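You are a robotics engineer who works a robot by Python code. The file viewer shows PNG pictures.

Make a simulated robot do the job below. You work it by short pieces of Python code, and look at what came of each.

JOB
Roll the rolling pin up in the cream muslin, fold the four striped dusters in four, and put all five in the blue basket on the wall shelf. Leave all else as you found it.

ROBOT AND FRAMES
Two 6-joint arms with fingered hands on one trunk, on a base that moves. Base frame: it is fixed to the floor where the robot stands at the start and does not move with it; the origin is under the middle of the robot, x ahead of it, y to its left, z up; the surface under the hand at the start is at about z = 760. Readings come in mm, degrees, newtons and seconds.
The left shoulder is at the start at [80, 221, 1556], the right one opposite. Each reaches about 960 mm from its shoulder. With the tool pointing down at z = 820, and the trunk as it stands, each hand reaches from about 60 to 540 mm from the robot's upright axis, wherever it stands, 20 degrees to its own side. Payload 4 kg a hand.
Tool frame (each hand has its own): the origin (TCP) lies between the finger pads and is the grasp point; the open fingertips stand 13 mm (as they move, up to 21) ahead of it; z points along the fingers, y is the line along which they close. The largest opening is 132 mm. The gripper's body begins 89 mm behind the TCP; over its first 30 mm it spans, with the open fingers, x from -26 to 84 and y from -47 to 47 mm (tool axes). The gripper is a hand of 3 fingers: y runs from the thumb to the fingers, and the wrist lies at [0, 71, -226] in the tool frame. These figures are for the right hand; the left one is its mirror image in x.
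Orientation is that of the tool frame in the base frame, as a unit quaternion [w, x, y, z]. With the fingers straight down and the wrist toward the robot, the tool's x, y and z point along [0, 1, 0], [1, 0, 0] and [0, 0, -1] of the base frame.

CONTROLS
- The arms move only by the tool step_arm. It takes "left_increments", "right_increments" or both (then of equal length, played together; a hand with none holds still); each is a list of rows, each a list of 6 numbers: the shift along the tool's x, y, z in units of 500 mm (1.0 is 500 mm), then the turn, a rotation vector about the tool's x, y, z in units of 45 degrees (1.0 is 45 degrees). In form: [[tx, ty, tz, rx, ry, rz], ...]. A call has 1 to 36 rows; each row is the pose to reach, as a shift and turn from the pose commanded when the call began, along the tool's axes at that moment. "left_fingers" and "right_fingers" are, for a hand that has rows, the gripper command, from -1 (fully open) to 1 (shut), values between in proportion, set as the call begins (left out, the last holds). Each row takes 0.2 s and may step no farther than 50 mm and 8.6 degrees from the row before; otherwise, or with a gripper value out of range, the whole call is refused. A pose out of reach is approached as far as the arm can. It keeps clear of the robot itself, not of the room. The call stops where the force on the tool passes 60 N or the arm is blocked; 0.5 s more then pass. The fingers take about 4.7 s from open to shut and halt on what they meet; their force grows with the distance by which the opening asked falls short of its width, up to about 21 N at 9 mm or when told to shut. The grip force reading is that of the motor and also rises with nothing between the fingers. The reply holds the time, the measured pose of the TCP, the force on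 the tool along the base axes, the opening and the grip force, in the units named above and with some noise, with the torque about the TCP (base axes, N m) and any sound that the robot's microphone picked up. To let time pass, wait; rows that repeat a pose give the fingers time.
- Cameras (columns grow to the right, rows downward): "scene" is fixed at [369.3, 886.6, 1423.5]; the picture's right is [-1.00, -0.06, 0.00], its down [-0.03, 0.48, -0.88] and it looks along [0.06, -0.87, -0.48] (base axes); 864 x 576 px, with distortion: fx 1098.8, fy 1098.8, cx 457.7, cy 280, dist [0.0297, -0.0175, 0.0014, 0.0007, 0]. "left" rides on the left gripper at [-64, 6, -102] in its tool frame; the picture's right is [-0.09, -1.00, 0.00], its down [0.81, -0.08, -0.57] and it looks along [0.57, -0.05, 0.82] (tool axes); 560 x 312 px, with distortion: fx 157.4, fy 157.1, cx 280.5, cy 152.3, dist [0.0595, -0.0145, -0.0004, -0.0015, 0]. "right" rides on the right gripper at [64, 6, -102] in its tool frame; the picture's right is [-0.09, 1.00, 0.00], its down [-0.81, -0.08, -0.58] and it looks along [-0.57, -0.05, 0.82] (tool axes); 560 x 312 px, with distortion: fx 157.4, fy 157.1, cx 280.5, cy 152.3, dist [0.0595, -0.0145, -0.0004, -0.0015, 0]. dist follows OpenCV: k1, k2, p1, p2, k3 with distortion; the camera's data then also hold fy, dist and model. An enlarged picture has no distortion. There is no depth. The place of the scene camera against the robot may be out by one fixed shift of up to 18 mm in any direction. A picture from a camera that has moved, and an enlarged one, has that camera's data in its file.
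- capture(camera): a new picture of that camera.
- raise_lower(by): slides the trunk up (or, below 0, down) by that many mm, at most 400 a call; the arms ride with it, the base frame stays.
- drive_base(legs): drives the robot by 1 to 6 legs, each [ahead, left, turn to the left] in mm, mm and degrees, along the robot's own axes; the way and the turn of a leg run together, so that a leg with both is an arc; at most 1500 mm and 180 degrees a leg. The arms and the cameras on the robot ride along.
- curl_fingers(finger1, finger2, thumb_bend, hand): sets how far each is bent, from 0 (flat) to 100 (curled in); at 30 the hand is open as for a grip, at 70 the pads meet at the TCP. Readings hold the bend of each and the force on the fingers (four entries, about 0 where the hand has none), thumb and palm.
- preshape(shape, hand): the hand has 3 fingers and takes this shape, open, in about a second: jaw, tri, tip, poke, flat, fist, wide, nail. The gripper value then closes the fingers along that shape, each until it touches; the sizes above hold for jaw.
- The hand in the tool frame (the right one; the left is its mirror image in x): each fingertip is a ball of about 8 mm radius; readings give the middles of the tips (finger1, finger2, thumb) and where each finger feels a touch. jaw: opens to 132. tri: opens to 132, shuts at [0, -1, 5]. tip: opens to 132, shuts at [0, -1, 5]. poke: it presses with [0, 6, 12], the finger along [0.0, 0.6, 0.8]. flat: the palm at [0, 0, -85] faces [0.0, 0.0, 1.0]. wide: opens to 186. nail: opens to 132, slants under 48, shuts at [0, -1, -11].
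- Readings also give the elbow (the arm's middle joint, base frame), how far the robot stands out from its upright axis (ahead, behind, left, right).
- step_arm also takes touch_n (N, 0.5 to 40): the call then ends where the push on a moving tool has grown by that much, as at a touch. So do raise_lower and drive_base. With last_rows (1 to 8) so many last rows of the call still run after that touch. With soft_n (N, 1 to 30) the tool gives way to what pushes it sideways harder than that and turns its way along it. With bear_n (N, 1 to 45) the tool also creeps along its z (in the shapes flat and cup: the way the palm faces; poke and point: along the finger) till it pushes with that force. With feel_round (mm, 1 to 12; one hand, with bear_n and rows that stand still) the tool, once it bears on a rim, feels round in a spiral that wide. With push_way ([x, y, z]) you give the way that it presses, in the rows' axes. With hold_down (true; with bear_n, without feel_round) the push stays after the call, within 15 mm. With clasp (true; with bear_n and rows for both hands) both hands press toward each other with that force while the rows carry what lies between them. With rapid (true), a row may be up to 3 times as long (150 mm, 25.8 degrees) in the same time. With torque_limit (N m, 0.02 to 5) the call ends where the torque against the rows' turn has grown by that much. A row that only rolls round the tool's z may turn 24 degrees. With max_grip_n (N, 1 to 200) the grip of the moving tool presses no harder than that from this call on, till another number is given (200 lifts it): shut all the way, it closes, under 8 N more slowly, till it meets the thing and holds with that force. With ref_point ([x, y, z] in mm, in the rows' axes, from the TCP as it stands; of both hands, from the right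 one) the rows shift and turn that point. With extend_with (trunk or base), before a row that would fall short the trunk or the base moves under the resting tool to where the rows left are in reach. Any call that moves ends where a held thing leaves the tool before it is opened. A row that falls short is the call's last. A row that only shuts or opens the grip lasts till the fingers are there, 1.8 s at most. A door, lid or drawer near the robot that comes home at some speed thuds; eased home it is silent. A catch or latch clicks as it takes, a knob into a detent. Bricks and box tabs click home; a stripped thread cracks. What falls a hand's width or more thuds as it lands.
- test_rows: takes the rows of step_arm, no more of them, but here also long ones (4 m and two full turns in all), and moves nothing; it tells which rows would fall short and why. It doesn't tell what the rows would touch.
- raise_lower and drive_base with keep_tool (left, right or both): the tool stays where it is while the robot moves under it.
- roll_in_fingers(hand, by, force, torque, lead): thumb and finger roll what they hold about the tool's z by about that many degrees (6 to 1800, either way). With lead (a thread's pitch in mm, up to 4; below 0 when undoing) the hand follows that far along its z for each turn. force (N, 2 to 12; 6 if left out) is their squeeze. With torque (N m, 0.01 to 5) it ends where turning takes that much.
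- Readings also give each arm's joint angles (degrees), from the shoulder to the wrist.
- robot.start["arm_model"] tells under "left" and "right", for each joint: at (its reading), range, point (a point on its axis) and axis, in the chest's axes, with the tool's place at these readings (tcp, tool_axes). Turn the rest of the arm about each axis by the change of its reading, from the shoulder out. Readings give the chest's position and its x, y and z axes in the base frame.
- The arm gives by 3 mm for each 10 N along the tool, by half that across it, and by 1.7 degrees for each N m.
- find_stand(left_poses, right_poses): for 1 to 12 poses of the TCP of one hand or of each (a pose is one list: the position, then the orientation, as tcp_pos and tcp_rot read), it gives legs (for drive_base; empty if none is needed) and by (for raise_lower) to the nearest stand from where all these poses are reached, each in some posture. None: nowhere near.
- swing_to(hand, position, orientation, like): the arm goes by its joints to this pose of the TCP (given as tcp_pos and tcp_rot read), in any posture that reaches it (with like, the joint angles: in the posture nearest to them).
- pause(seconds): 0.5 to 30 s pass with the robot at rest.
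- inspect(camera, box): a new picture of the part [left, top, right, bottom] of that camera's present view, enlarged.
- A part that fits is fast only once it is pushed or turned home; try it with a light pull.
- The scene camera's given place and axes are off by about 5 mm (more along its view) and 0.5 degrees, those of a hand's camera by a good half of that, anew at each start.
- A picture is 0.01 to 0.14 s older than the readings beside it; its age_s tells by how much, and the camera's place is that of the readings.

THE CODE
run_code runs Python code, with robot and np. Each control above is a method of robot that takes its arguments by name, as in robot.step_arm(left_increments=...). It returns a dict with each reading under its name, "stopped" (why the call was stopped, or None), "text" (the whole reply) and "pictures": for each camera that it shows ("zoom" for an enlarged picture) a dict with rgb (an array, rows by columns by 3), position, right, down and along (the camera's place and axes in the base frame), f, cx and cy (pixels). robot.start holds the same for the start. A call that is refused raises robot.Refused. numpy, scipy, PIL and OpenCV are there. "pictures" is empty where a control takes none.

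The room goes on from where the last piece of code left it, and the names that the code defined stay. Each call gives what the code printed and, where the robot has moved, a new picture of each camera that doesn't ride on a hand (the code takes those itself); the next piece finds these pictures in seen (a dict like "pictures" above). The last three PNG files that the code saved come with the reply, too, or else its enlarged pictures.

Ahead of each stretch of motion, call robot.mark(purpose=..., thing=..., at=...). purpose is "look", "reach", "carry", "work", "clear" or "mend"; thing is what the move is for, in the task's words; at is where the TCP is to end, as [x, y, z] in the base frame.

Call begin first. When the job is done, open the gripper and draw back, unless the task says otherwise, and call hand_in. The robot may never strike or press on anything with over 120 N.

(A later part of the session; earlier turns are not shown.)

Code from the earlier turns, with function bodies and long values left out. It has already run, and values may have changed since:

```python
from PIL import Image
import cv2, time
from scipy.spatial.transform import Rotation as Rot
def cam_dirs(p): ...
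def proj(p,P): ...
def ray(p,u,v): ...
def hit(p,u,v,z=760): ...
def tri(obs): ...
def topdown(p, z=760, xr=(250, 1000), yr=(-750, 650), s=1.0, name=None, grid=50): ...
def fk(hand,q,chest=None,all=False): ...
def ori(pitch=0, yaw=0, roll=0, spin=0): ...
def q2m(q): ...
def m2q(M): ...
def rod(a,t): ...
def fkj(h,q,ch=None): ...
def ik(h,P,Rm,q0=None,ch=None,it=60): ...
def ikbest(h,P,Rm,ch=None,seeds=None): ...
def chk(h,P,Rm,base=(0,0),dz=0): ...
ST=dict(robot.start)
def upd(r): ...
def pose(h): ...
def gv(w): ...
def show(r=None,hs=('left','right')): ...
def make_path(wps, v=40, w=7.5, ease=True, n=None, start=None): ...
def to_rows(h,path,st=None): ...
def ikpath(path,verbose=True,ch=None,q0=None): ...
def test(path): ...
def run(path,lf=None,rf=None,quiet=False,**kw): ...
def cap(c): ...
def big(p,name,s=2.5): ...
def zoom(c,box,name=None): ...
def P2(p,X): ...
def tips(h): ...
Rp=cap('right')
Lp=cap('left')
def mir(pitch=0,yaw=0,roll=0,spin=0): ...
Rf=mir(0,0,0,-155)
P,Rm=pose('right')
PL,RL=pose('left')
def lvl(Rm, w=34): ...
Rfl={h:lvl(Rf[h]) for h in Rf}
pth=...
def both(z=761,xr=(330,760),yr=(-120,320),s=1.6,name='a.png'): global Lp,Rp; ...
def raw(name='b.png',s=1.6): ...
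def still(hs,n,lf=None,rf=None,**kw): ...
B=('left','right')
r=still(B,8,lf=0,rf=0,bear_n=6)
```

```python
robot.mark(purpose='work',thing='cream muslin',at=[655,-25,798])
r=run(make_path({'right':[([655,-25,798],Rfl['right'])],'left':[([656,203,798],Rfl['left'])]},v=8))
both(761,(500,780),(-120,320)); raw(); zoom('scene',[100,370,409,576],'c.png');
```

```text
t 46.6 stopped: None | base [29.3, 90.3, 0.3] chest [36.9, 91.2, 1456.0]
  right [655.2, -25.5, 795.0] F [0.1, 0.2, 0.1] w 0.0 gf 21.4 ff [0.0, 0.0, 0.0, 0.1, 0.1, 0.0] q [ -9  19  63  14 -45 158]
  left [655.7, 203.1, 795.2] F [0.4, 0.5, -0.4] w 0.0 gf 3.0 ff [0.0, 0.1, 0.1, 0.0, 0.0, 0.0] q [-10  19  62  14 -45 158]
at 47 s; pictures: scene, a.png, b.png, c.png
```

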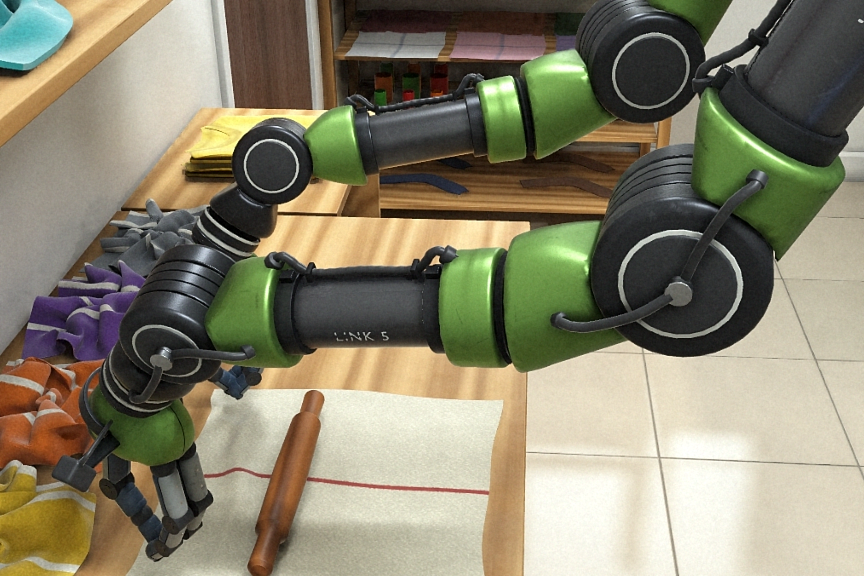

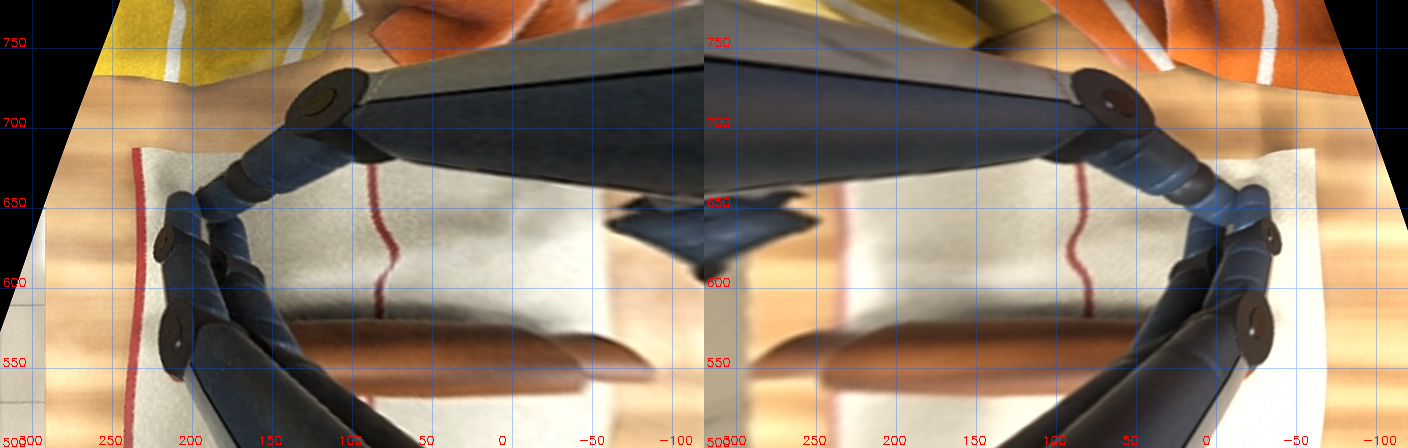

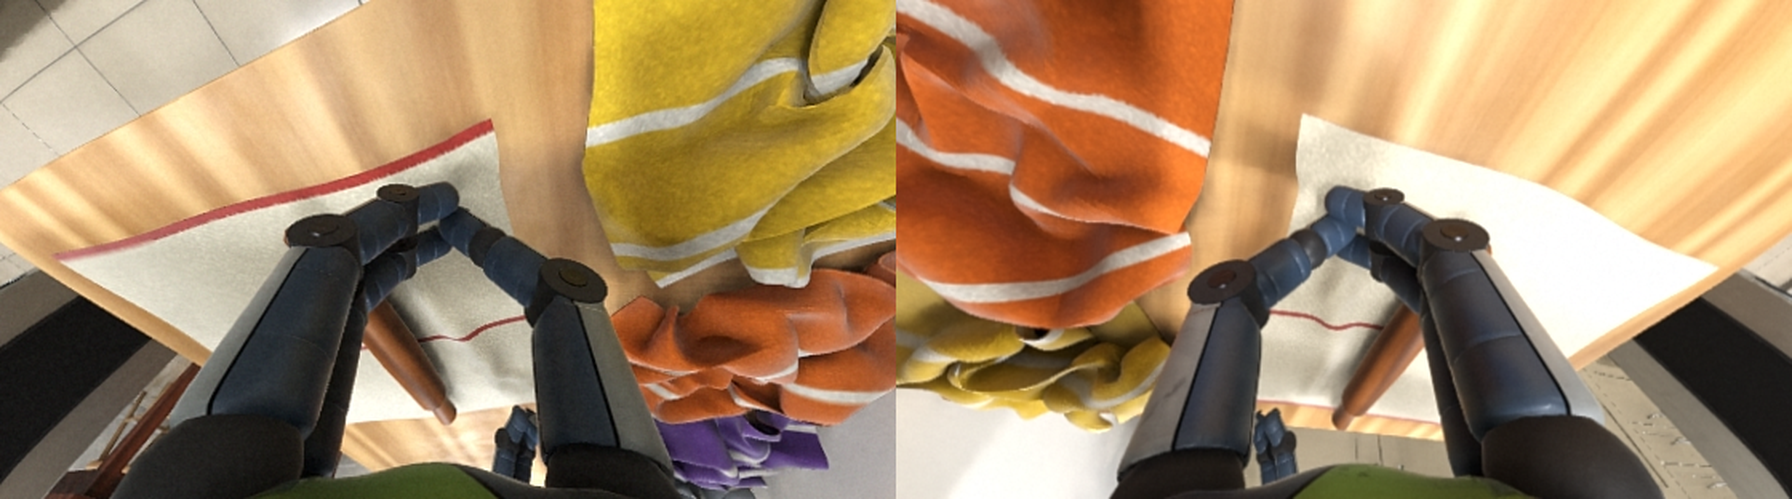

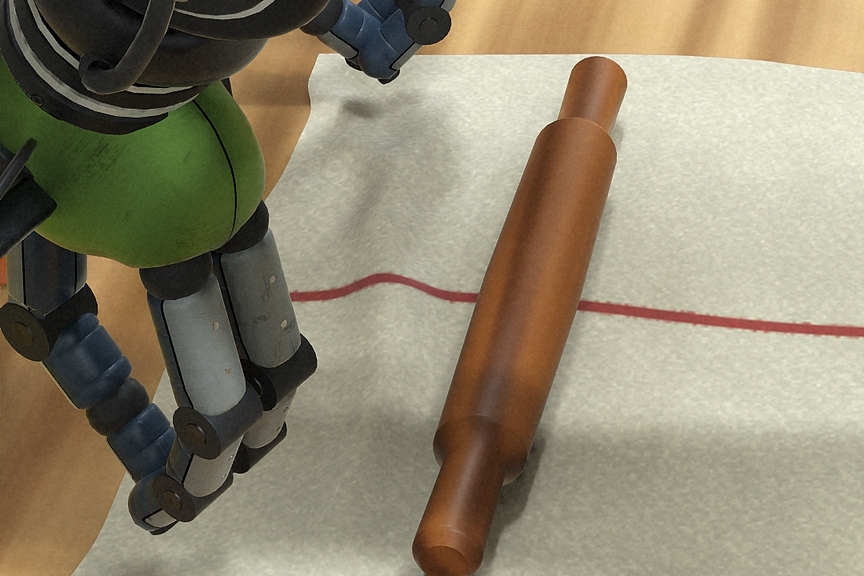

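```python
robot.mark(purpose='mend',thing='cream muslin',at=[643,-25,774])
def tilt(Rm,deg): return Rm@Rot.from_euler('x',deg,degrees=True).as_matrix()
Rfl={h:tilt(Rf[h],-0.6) for h in Rf}
pth=make_path({'right':[([644,-25.5,790],Rfl['right']),([644,-25.5,781],Rfl['right'])],'left':[([648,203.5,790],Rfl['left']),([648,203.5,781],Rfl['left'])]},n=7,ease=False)
r=run(pth,lf=46,rf=46)
def wrench(h): return np.array(ST.get(h+'_ft_force')),np.array(ST[h+'_moment'])
Z0={h:wrench(h) for h in B}; print(Z0)
r=still(B,5,bear_n=7)
def cop(h):
    F,M=wrench(h); F=F-Z0[h][0]; M=M-Z0[h][1]; P,Rm=pose(h); f=Rm.T@F; m=Rm.T@M
    return dict(f=np.round(f,1),m=np.round(m,3),y=round(1000*(m[0]+0.013*f[1])/f[2],1),x=round(1000*(-m[1]+0.013*f[0])/f[2],1))
for h in B: print(h,cop(h),np.round(tips(h),1).tolist(),ST[h+'_fingertips'],r.get(h+'_touch'))
both(761,(500,780),(-120,320)); raw()
```

```text
t 49.0 stopped: None | base [29.3, 90.3, 0.3] chest [36.9, 91.2, 1456.0]
  right [644.1, -25.6, 781.6] F [0.1, 0.4, 0.4] w 45.8 gf 0.2 ff [0.0, 0.1, 0.0, 0.0, 0.1, 0.0] q [ -9  16  64  15 -42 156]
  left [647.9, 203.5, 780.8] F [-0.4, 0.0, 0.0] w 46.9 gf 0.0 ff [0.0, 0.0, 0.1, 0.0, 0.1, 0.0] q [-10  18  62  14 -42 157]
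{'left': (array([-0.4,  0. ,  0. ]), array([ 0.  , -0.08,  0.01])), 'right': (array([0.1, 0.4, 0.4]), array([-0.08,  0.  ,  0.01]))}
t 50.6 stopped: None | base [29.3, 90.3, 0.3] chest [34.4, 91.1, 1456.1]
  left [649.2, 203.2, 774.5] F [-1.0, -0.1, 7.1] w 45.6 gf 0.1 ff [0.0, 0.1, 0.1, 0.0, 0.1, 0.0] q [-10  18  59  15 -40 156]
  right [644.3, -25.5, 775.1] F [-1.3, 0.1, 7.9] w 46.0 gf 0.1 ff [0.0, 0.0, 0.1, 0.0, 0.1, 0.0] q [ -9  17  61  15 -41 156]
left {'f': array([ 0.3,  0.5, -7.1]), 'm': array([0.108, 0.137, 0.03 ]), 'y': np.float64(-16.2), 'x': np.float64(18.7)} [[625.8, 227.5, 769.2], [616.8, 205.3, 769.3], [678.0, 188.9, 770.5]] [[-12.1, 31.5, 5.5], [11.8, 30.2, 5.2], [0.8, -32.2, 3.9]] None
right {'f': array([-0.3,  1.5, -7.5]), 'm': array([ 0.056, -0.073, -0.02 ]), 'y': np.float64(-10.1), 'x': np.float64(-9.2)} [[621.6, -49.1, 770.6], [611.2, -27.7, 769.6], [673.7, -11.6, 771.2]] [[11.7, 30.6, 4.8], [-12.1, 30.9, 5.7], [-0.1, -32.5, 3.6]] None
at 51 s; pictures: scene, a.png, b.png
```

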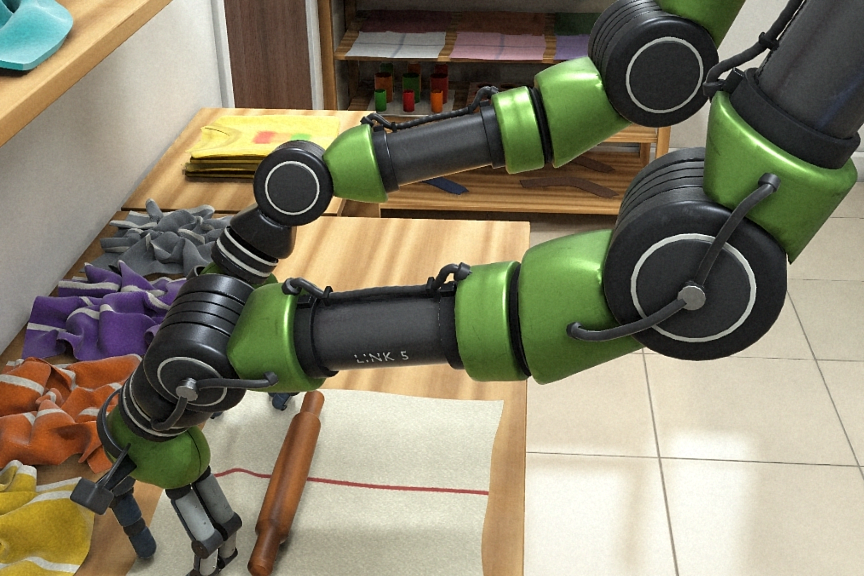

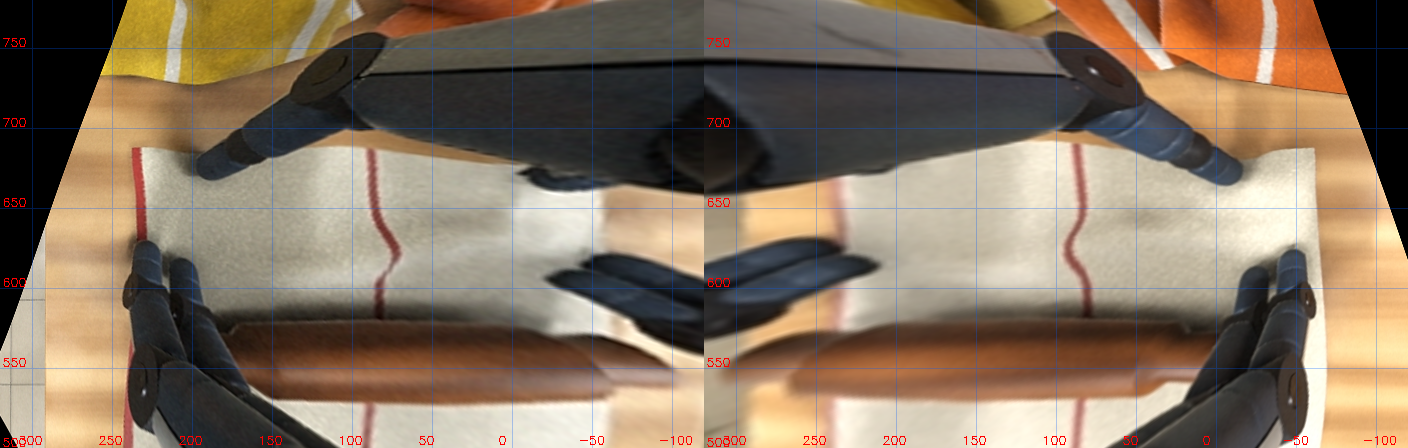

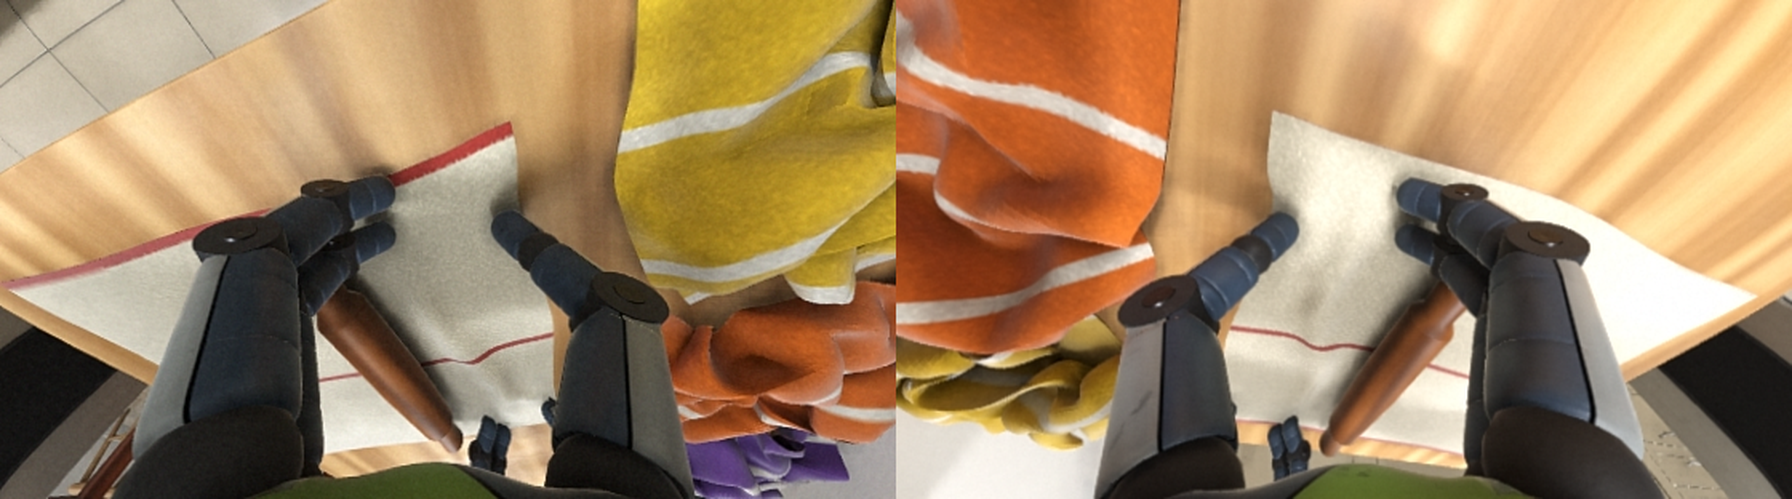

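```python
row=[0,0,0,1.0/45,0,0]
r=upd(robot.step_arm(left_increments=[row]*3,right_increments=[row]*3,bear_n=8)); show(r)
for h in B: print(h,cop(h),np.round(tips(h),1).tolist())
t0=time.time()
r=still(B,3,lf=24,rf=24,bear_n=8); print(time.time()-t0)
for h in B: print(h,cop(h),np.round(tips(h),1).tolist(),ST[h+'_fingertips'])
both(761,(500,780),(-120,320)); raw(); zoom('scene',[100,370,409,576],'c.png');
```

```text
t 51.9 stopped: None | base [29.3, 90.3, 0.3] chest [34.2, 91.1, 1456.1]
  left [649.1, 203.3, 774.7] F [-0.6, 0.1, 10.8] w 46.9 gf 0.1 ff [0.1, 0.0, 0.0, 0.0, 0.1, 0.0] q [-10  18  60  16 -39 156]
  right [644.2, -25.7, 775.2] F [-0.8, -0.3, 6.6] w 46.5 gf 0.2 ff [0.0, 0.1, 0.0, 0.0, 0.0, 0.1] q [ -9  17  62  16 -40 155]
left {'f': array([ -0. ,   0.2, -10.8]), 'm': array([-0.437,  0.105,  0.011]), 'y': np.float64(40.2), 'x': np.float64(9.8)} [[625.7, 227.6, 769.1], [616.8, 205.4, 769.4], [680.3, 188.6, 770.9]]
right {'f': array([ 0.2,  1.1, -6.2]), 'm': array([-0.091, -0.065,  0.02 ]), 'y': np.float64(12.4), 'x': np.float64(-11.0)} [[621.5, -49.0, 769.5], [611.1, -27.9, 769.4], [674.7, -11.7, 771.0]]
t 54.4 stopped: None | base [29.3, 90.3, 0.3] chest [33.8, 91.3, 1456.1]
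  left [650.2, 203.0, 772.7] F [-0.1, 0.3, 10.6] w 13.5 gf 0.6 ff [0.0, 0.0, 0.0, 0.0, 0.0, 0.1] q [-10  18  59  16 -38 155]
  right [645.6, -25.1, 773.4] F [-0.1, 1.0, 10.2] w 12.4 gf 0.2 ff [0.0, 0.0, 0.1, 0.0, 0.1, 0.1] q [ -9  17  61  17 -39 154]
9.864353656768799
left {'f': array([ -0.5,  -0.3, -10.6]), 'm': array([-0.074,  0.079,  0.019]), 'y': np.float64(7.3), 'x': np.float64(8.0)} [[646.4, 217.6, 768.8], [635.6, 197.0, 769.8], [662.0, 197.9, 770.7]] [[-11.6, 9.7, 3.8], [11.6, 10.7, 2.7], [-0.4, -12.8, 2.2]]
right {'f': array([-0.6, -0.2, -9.8]), 'm': array([ 0.115, -0.034,  0.021]), 'y': np.float64(-11.5), 'x': np.float64(-2.6)} [[642.1, -40.3, 770.6], [630.9, -18.1, 769.0], [656.9, -20.7, 771.0]] [[12.3, 9.7, 2.7], [-12.6, 10.4, 4.2], [0.8, -12.1, 2.6]]
at 54 s; pictures: scene, a.png, b.png, c.png
```

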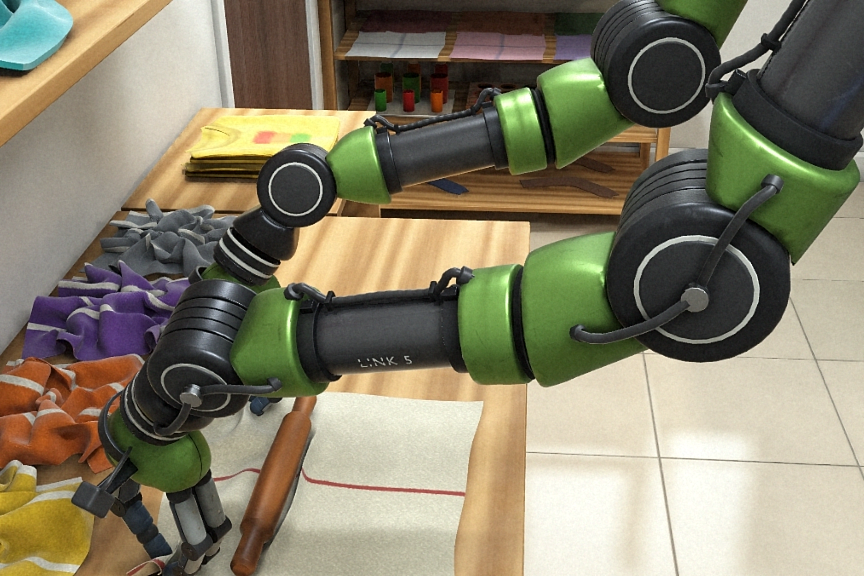

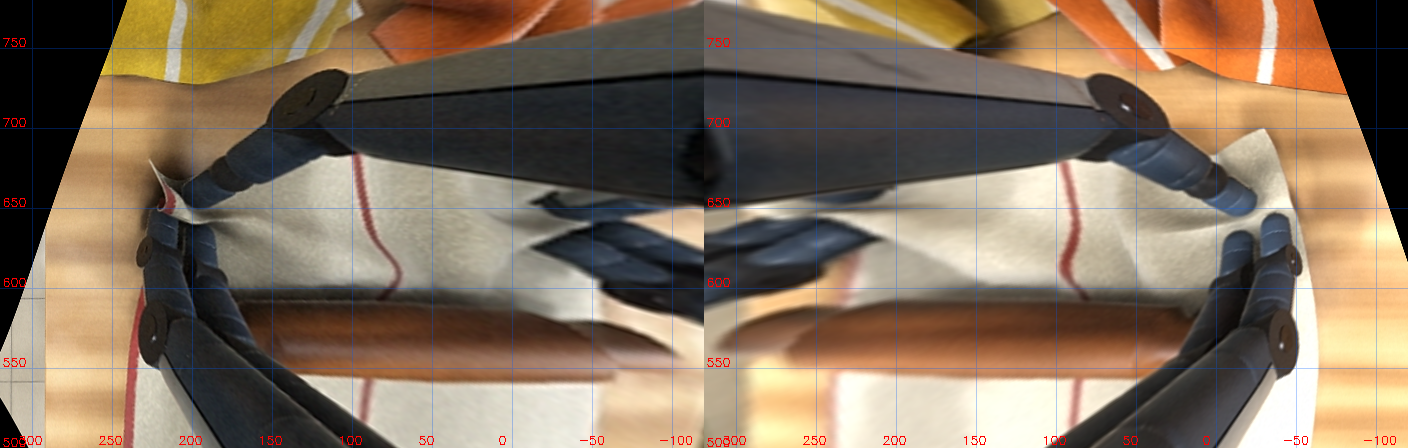

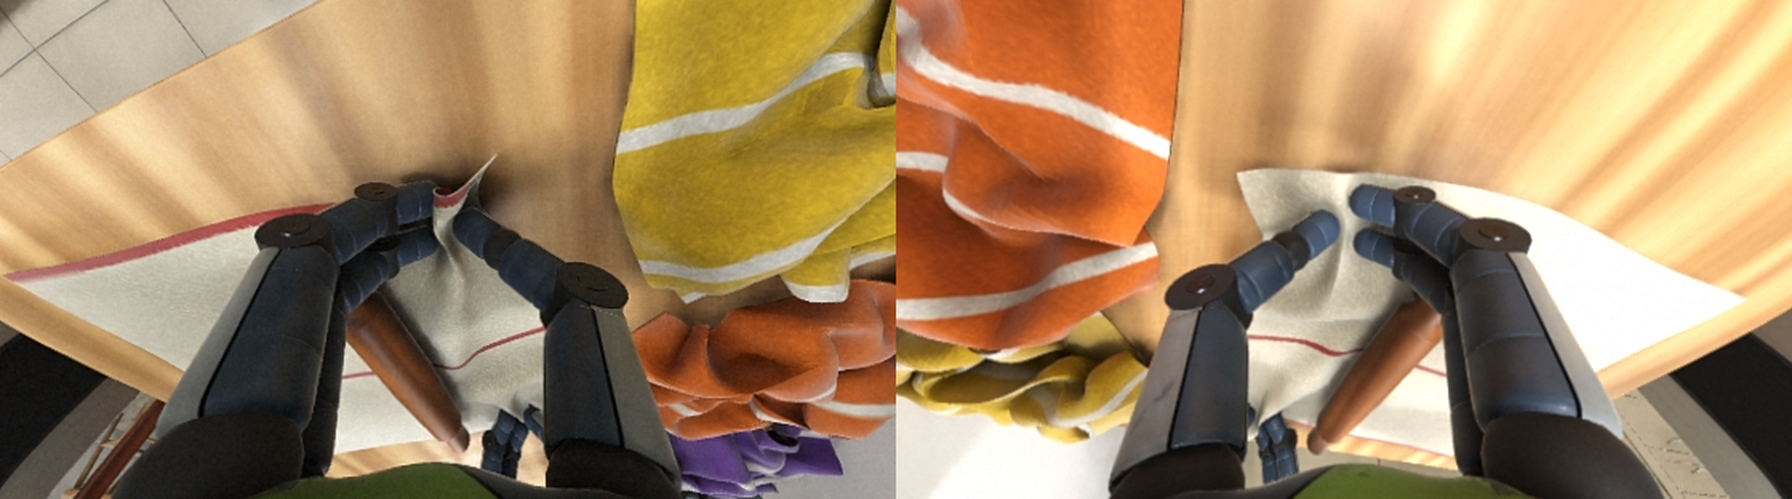

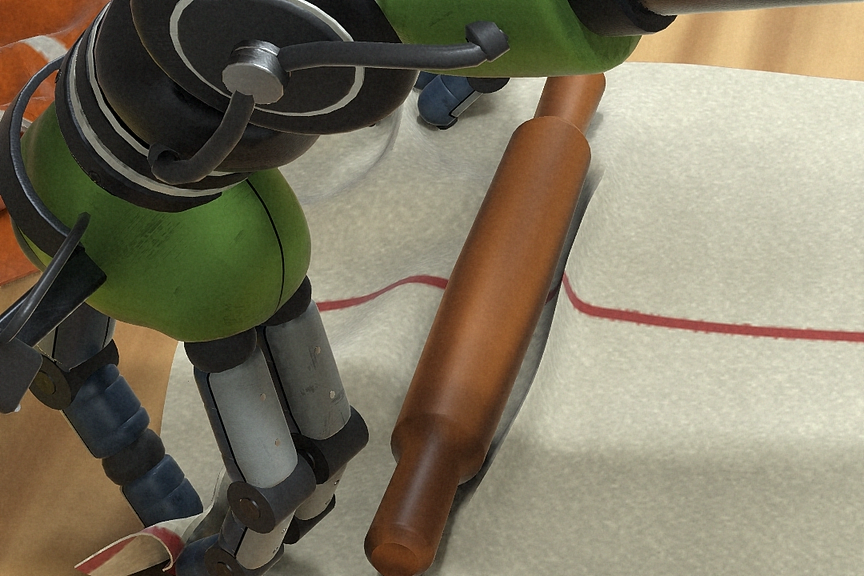

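```python
r=still(B,2,lf=0,rf=0,bear_n=8)
for h in B: print(h,cop(h),ST[h+'_fingertips'],r.get(h+'_touch'))
Lp=cap('left');Rp=cap('right')
za=zoom('left',[200,70,360,190]); zb=zoom('right',[200,70,360,190]); Image.fromarray(np.hstack([za['rgb'],zb['rgb']])).save('a.png')
```

```text
t 55.5 stopped: None | base [29.3, 90.3, 0.3] chest [34.7, 91.2, 1456.1]
  left [648.8, 203.5, 771.2] F [-1.1, 1.4, 6.8] w 9.6 gf 21.0 ff [0.0, 0.1, 0.1, 0.0, 0.1, 0.0] q [-10  18  59  16 -38 155]
  right [644.4, -25.3, 771.8] F [-0.1, -0.3, 5.7] w 8.1 gf 20.4 ff [0.1, 0.0, 0.1, 0.1, 0.0, 0.1] q [ -9  17  61  17 -39 155]
left {'f': array([-1. ,  1.2, -6.8]), 'm': array([-0.056,  0.093,  0.03 ]), 'y': np.float64(6.0), 'x': np.float64(15.6)} [[-12.5, 5.4, 1.5], [11.9, 4.6, 2.6], [-0.4, -7.2, -0.1]] None
right {'f': array([ 0.5,  0.4, -5.3]), 'm': array([-0.023, -0.044,  0.02 ]), 'y': np.float64(3.4), 'x': np.float64(-9.6)} [[12.5, 5.1, 2.2], [-12.4, 5.2, 1.6], [-0.3, -5.4, 0.3]] None
at 56 s; pictures: scene, a.png
```

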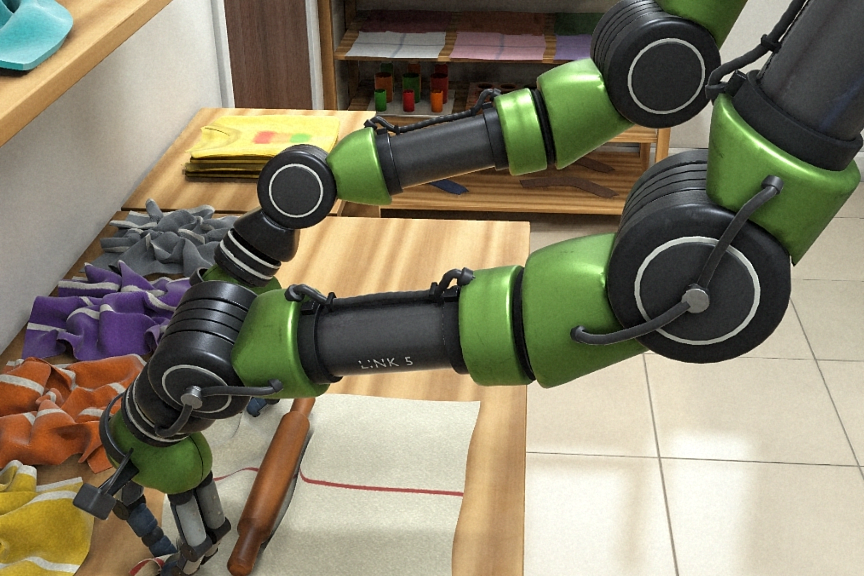

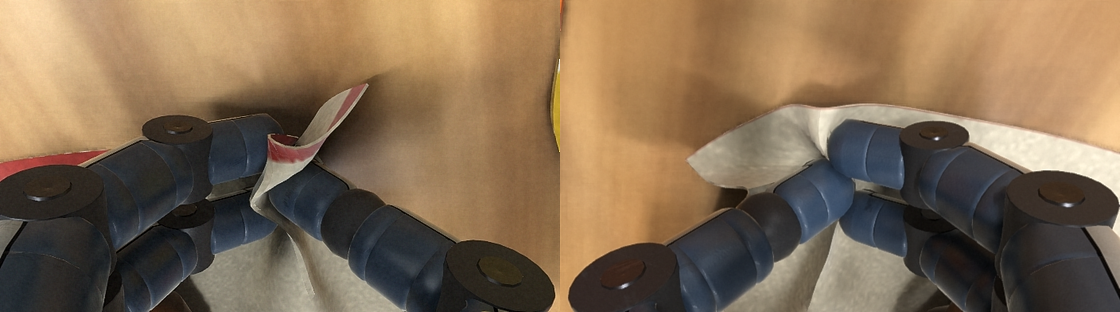

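```python
robot.mark(purpose='work',thing='cream muslin',at=[530,-25,792])
def sym(wps,yr,yl,spin=-155,yaw=0):
    return {'right':[([x,yr,z],ori(p,yaw,0,spin)) for x,z,p in wps],'left':[([x,yl,z],ori(p,-yaw,0,-spin)) for x,z,p in wps]}
pth=make_path(sym([(640,795,1),(622,815,8),(597,823,17)],-27,205),v=9,w=3); ikpath(pth)
r=run(pth)
both(775,(450,730),(-120,320)); raw(); zoom('scene',[100,370,409,576],'c.png');
```

```text
right rows 11 min margin 15 at 6 max err 0.1 max dq 4 q_end [-11  -2  88  13 -31 156] wrist end [ 470.  -57. 1020.] wrist xmax [ 578.  -57. 1000.]
left rows 11 min margin 14 at 6 max err 0.1 max dq 4 q_end [-12  -1  87  11 -31 158] wrist end [ 470.  235. 1020.] wrist xmax [582. 233. 999.]
t 58.2 stopped: None | base [29.3, 90.3, 0.3] chest [35.4, 91.2, 1456.0]
  right [596.9, -27.2, 819.8] F [0.6, 0.4, 0.2] w 7.0 gf 20.7 ff [0.0, 0.0, 0.0, 0.0, 0.0, 0.0] q [-11  -2  88  12 -31 156]
  left [596.9, 205.2, 819.8] F [-0.1, 0.3, 0.9] w 5.4 gf 21.2 ff [0.0, 0.0, 0.0, 0.1, 0.1, 0.1] q [-12  -2  88  12 -31 157]
at 58 s; pictures: scene, a.png, b.png, c.png
```

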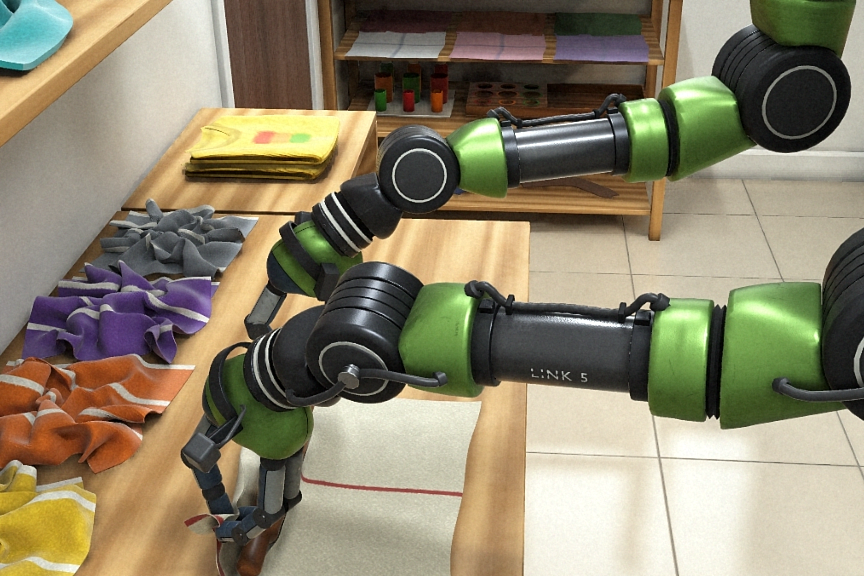

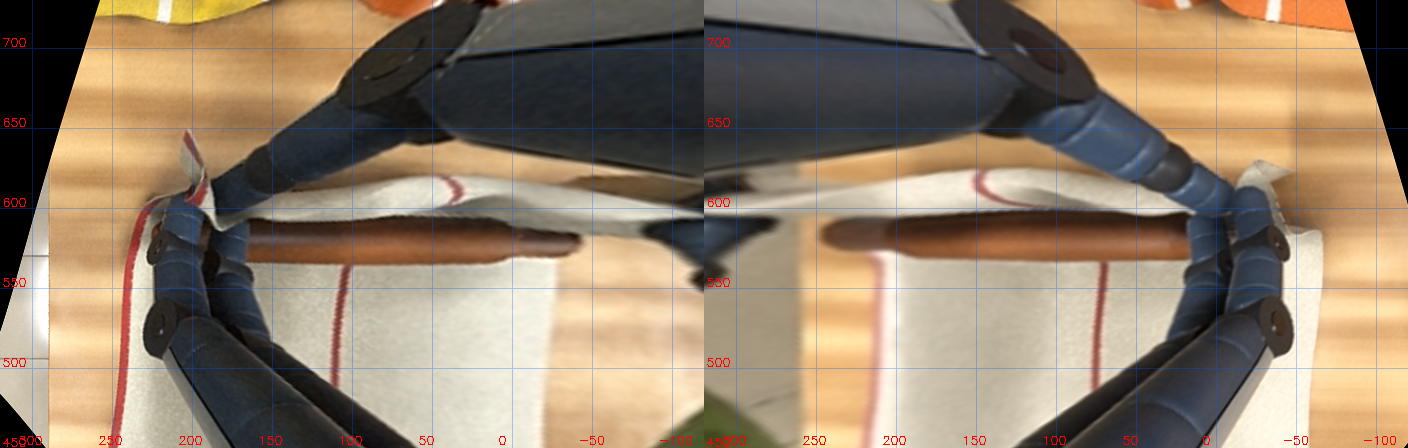

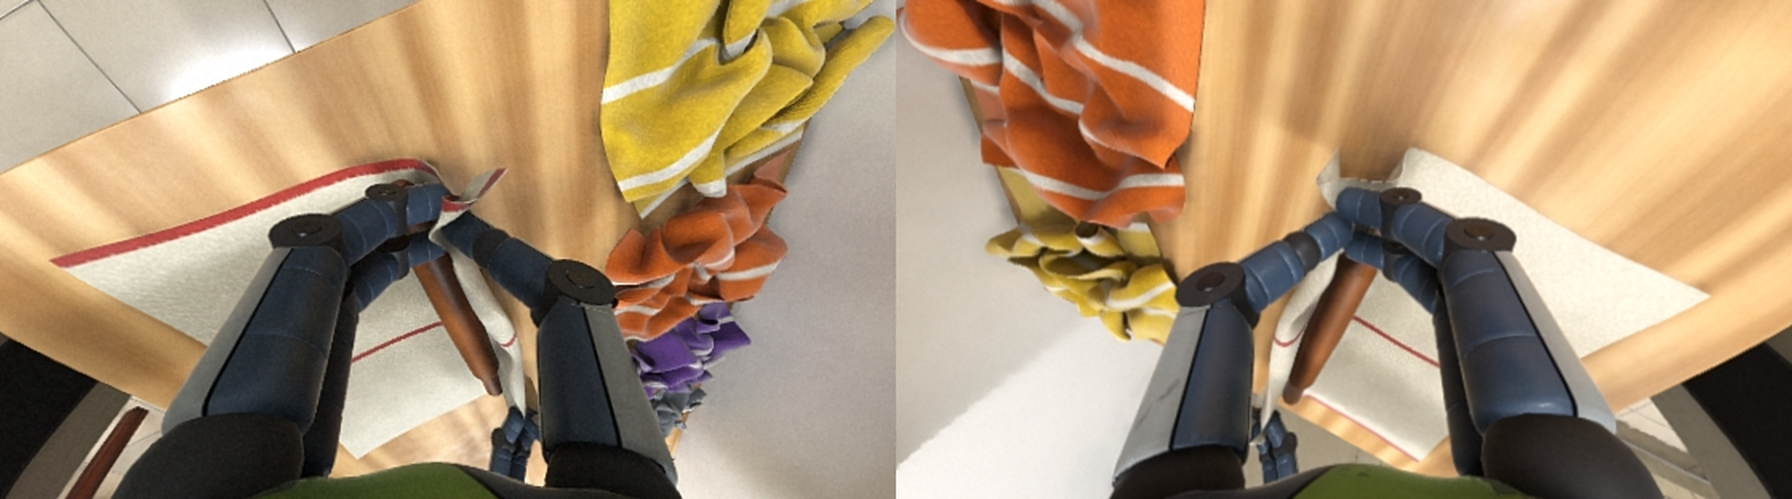

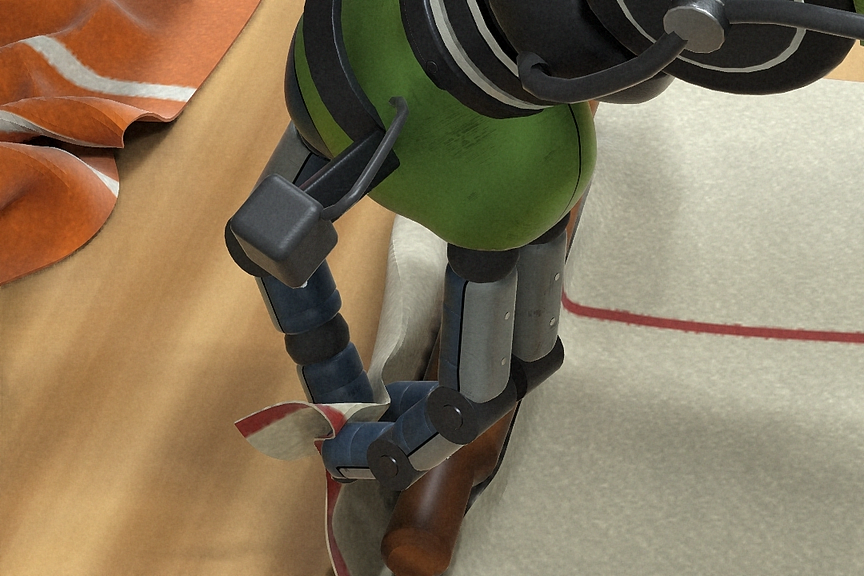

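```python
pth=make_path(sym([(565,817,27),(535,800,36)],-28,206),v=9,w=3); ikpath(pth)
r=run(pth)
both(780,(430,710),(-120,320)); raw(); zoom('scene',[150,370,459,576],'c.png');
```

```text
right rows 10 min margin 15 at 9 max err 0.3 max dq 7 q_end [-16 -16  88   8   2 157] wrist end [351. -58. 945.] wrist xmax [ 464.  -57. 1015.]
left rows 10 min margin -132 at 9 max err 0.5 max dq 70 q_end [ -18  -15   88 -139   -2  304] wrist end [351. 236. 945.] wrist xmax [ 464.  236. 1015.]
t 60.8 stopped: None | base [29.3, 90.3, 0.3] chest [34.3, 91.2, 1456.0]
  right [535.2, -27.7, 799.9] F [0.7, -0.5, 1.1] w 6.9 gf 20.5 ff [0.0, 0.1, 0.1, 0.0, 0.0, 0.0] q [-17 -16  88   8   1 158]
  left [537.0, 207.9, 801.4] F [-0.4, -0.3, 2.0] w 5.4 gf 21.3 ff [0.0, 0.0, 0.0, 0.0, 0.0, 0.1] q [-17 -16  89  -1   0 167]
at 61 s; pictures: scene, a.png, b.png, c.png
```

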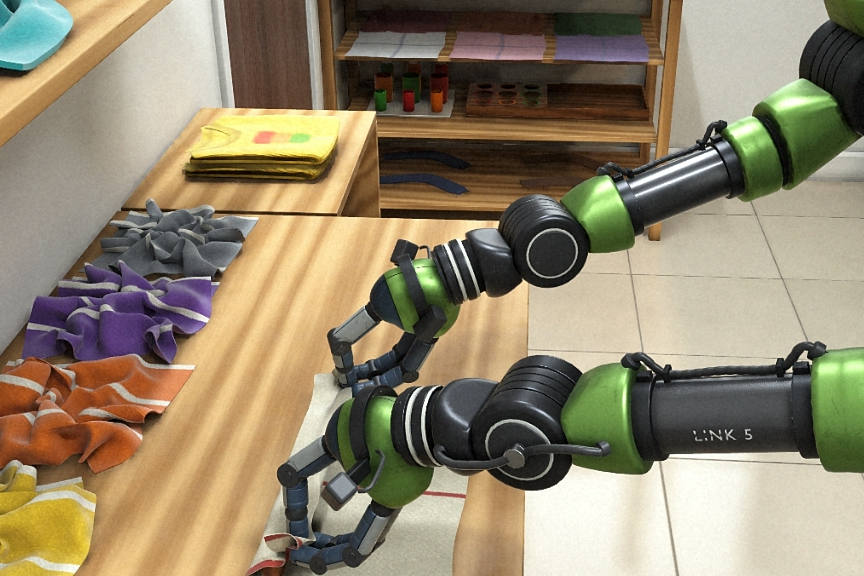

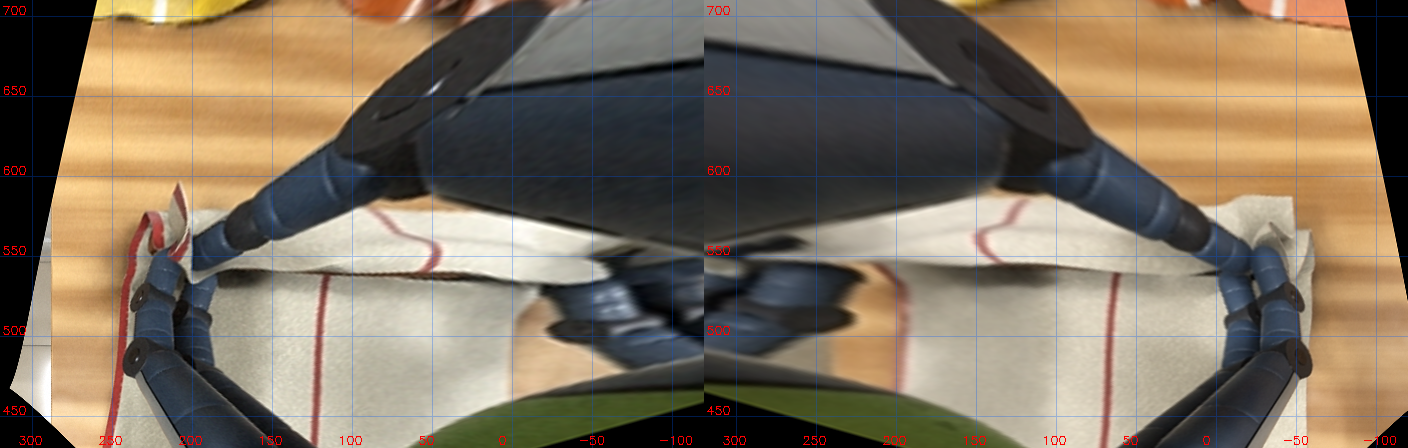

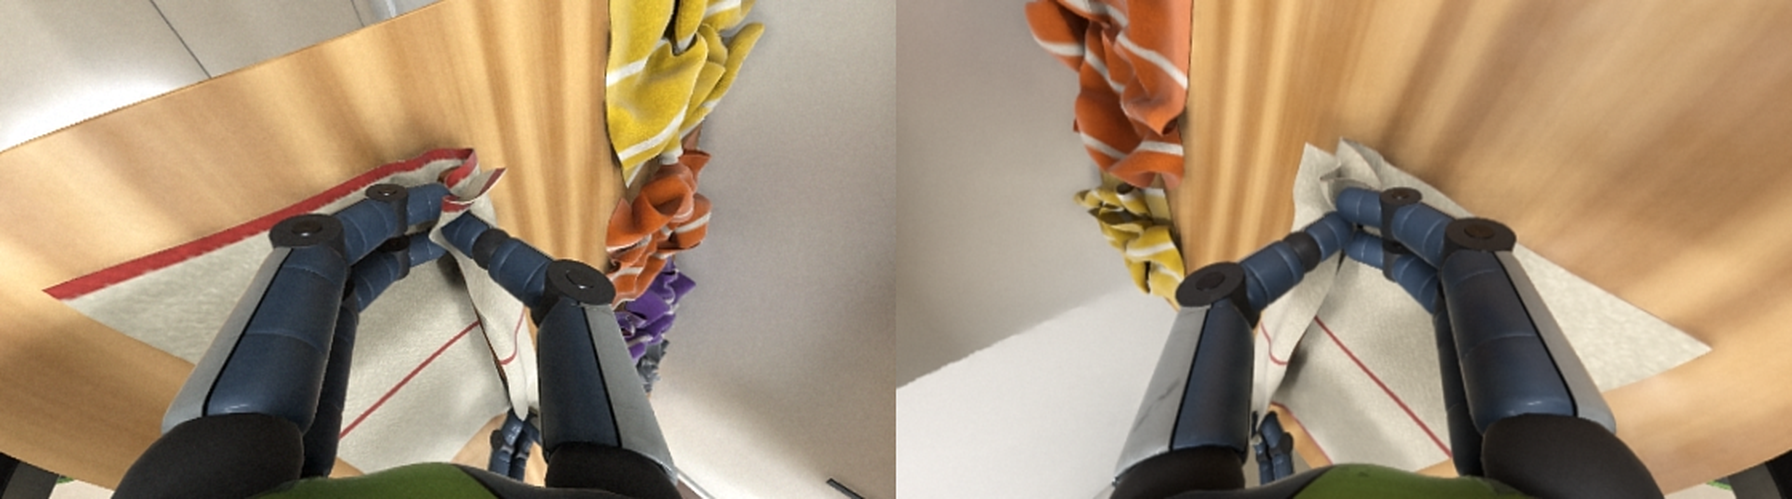

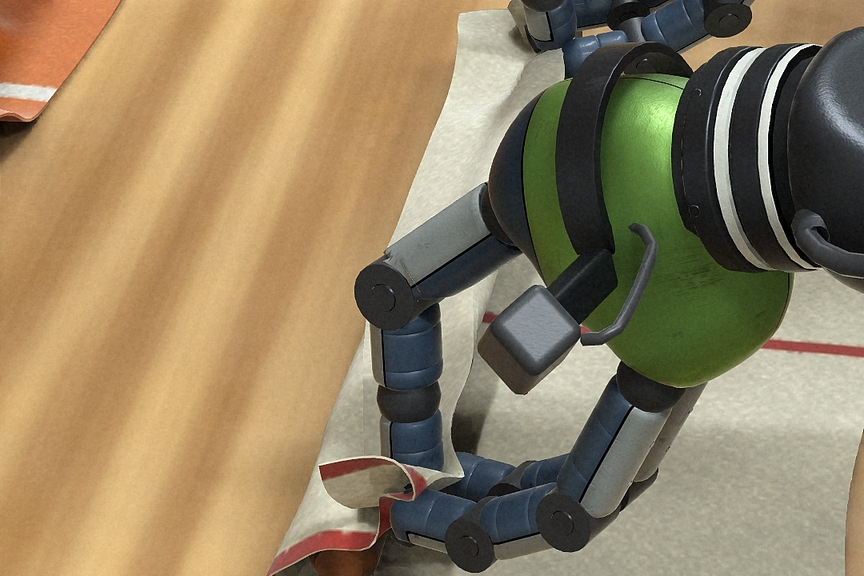

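```python
pth=make_path(sym([(515,794,27),(497,779,20)],-28,207,spin=-152),v=8,w=3); ikpath(pth)
def go(pth,minmarg=0,**kw):
    t=robot.test_rows(**{h+'_increments':to_rows(h,l[:36]) for h,l in pth.items()})['text']
    if 'every row is in reach' not in t:
        ikpath(pth); print(t); raise RuntimeError('not in reach')
    return run(pth,**kw)
r=go(pth)
both(778,(400,680),(-120,320)); raw(); zoom('scene',[200,370,509,576],'c.png');
```

```text
right rows 9 min margin 20 at 8 max err 0.5 max dq 7 q_end [-15 -16  92  15 -19 152] wrist end [361. -61. 970.] wrist xmax [361. -61. 970.]
left rows 9 min margin 17 at 8 max err 0.1 max dq 14 q_end [-16 -15  92  12 -19 155] wrist end [361. 240. 970.] wrist xmax [361. 240. 970.]
t 62.9 stopped: None | base [29.3, 90.3, 0.3] chest [34.2, 91.2, 1456.0]
  right [496.6, -28.0, 779.3] F [0.9, -0.5, 0.8] w 6.8 gf 21.5 ff [0.1, 0.0, 0.0, 0.0, 0.1, 0.1] q [-16 -16  93  12 -19 155]
  left [497.4, 206.5, 779.3] F [0.1, 0.2, 1.6] w 5.4 gf 21.0 ff [0.0, 0.0, 0.0, 0.0, 0.0, 0.1] q [-16 -16  93  12 -19 155]
at 63 s; pictures: scene, a.png, b.png, c.png
```

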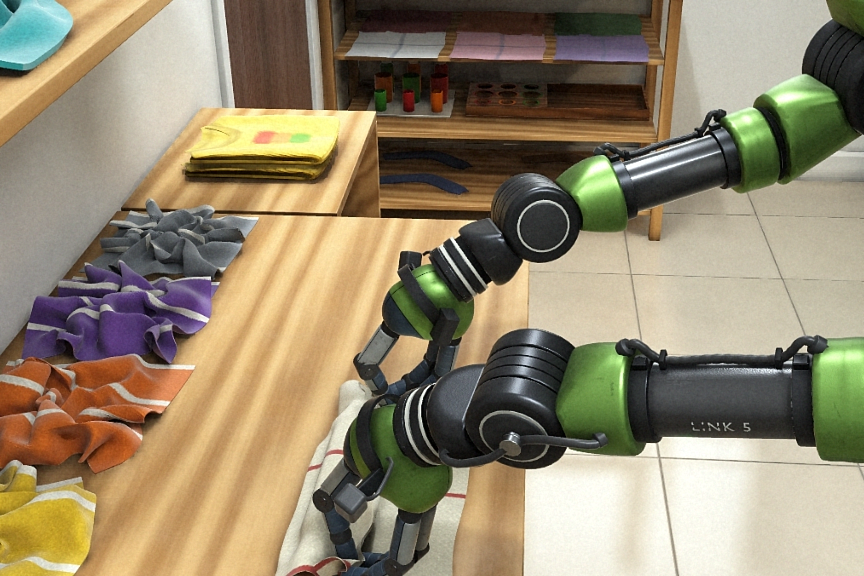

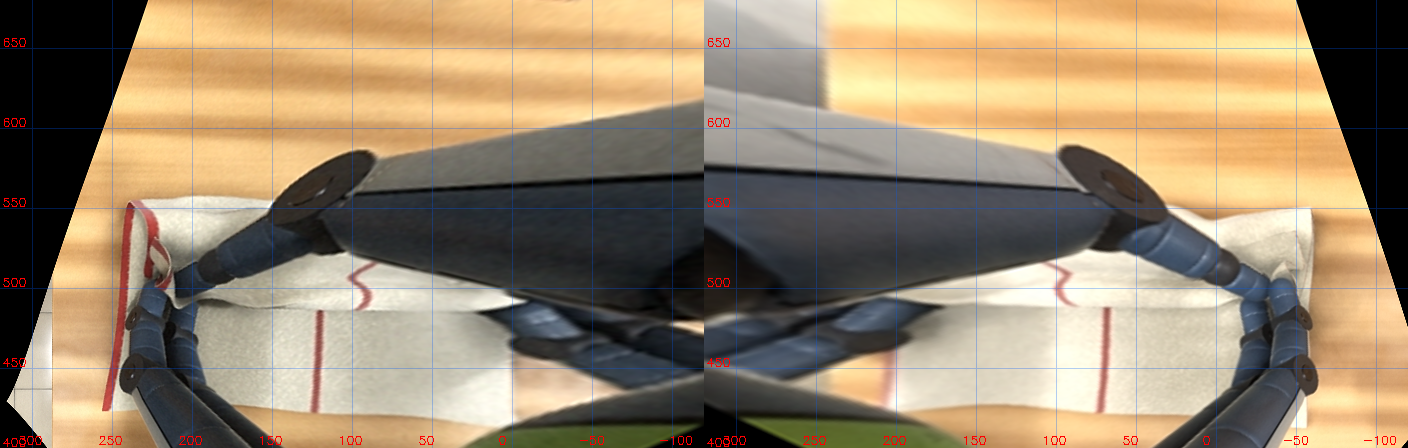

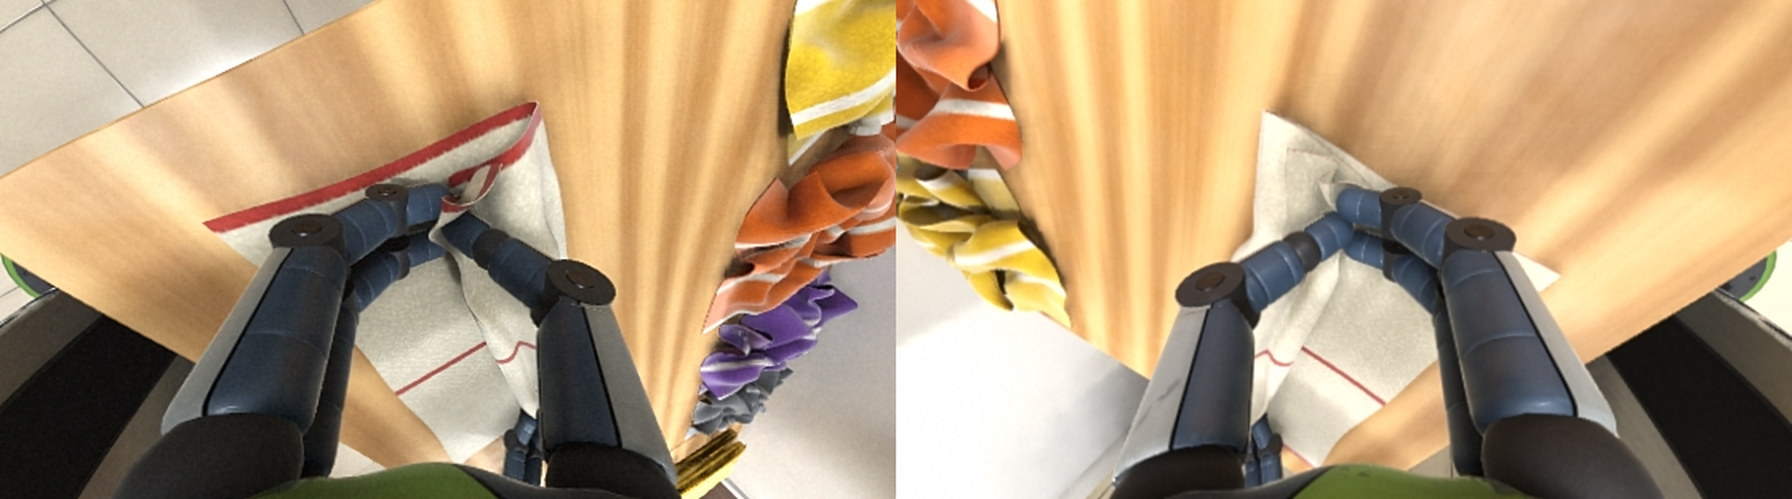

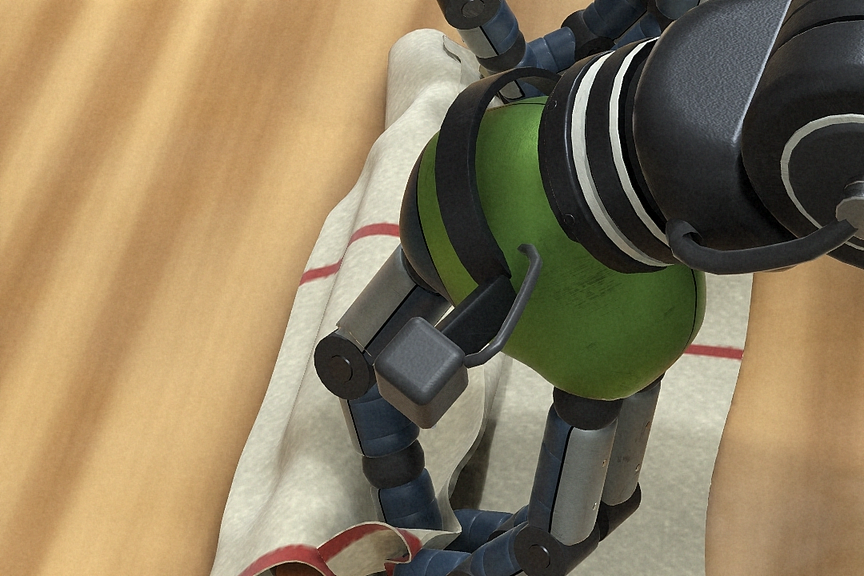

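```python
r=go(make_path(sym([(506,775.5,20)],-28,207,spin=-152),v=4,w=3,ease=False))
robot.mark(purpose='clear',thing='cream muslin',at=[495,-28,830])
P={h:pose(h) for h in B}
pth={h:[(P[h][0]+np.array(d),P[h][1]) for d in ([-3,0,0.5],[-6,0,1],[-9,0,2],[-11,0,6],[-12,0,14],[-12,0,26],[-11,0,40],[-10,0,50])] for h in B}
r=run(pth,lf=26,rf=26)
both(778,(400,680),(-120,320)); raw(); zoom('scene',[200,370,509,576],'c.png');
```

```text
t 63.9 stopped: None | base [29.3, 90.3, 0.3] chest [34.5, 91.2, 1456.0]
  right [505.5, -27.5, 775.6] F [0.1, -0.3, 0.4] w 6.8 gf 21.2 ff [0.1, 0.1, 0.1, 0.1, 0.0, 0.1] q [-15 -15  91  15 -18 152]
  left [506.0, 207.0, 775.7] F [-0.9, -0.2, 1.2] w 5.4 gf 21.4 ff [0.0, 0.0, 0.0, 0.0, 0.0, 0.0] q [-16 -14  91  14 -19 153]
t 66.2 stopped: None | base [29.3, 90.3, 0.3] chest [34.2, 91.2, 1456.0]
  left [495.3, 207.2, 825.0] F [0.0, 0.0, 1.0] w 26.4 gf 0.1 ff [0.1, 0.0, 0.0, 0.0, 0.0, 0.0] q [-16 -18 102   9 -26 159]
  right [495.6, -28.1, 825.4] F [0.6, -0.5, -0.1] w 25.8 gf 0.1 ff [0.0, 0.0, 0.1, 0.0, 0.0, 0.0] q [-15 -18 103  10 -26 158]
at 66 s; pictures: scene, a.png, b.png, c.png
```

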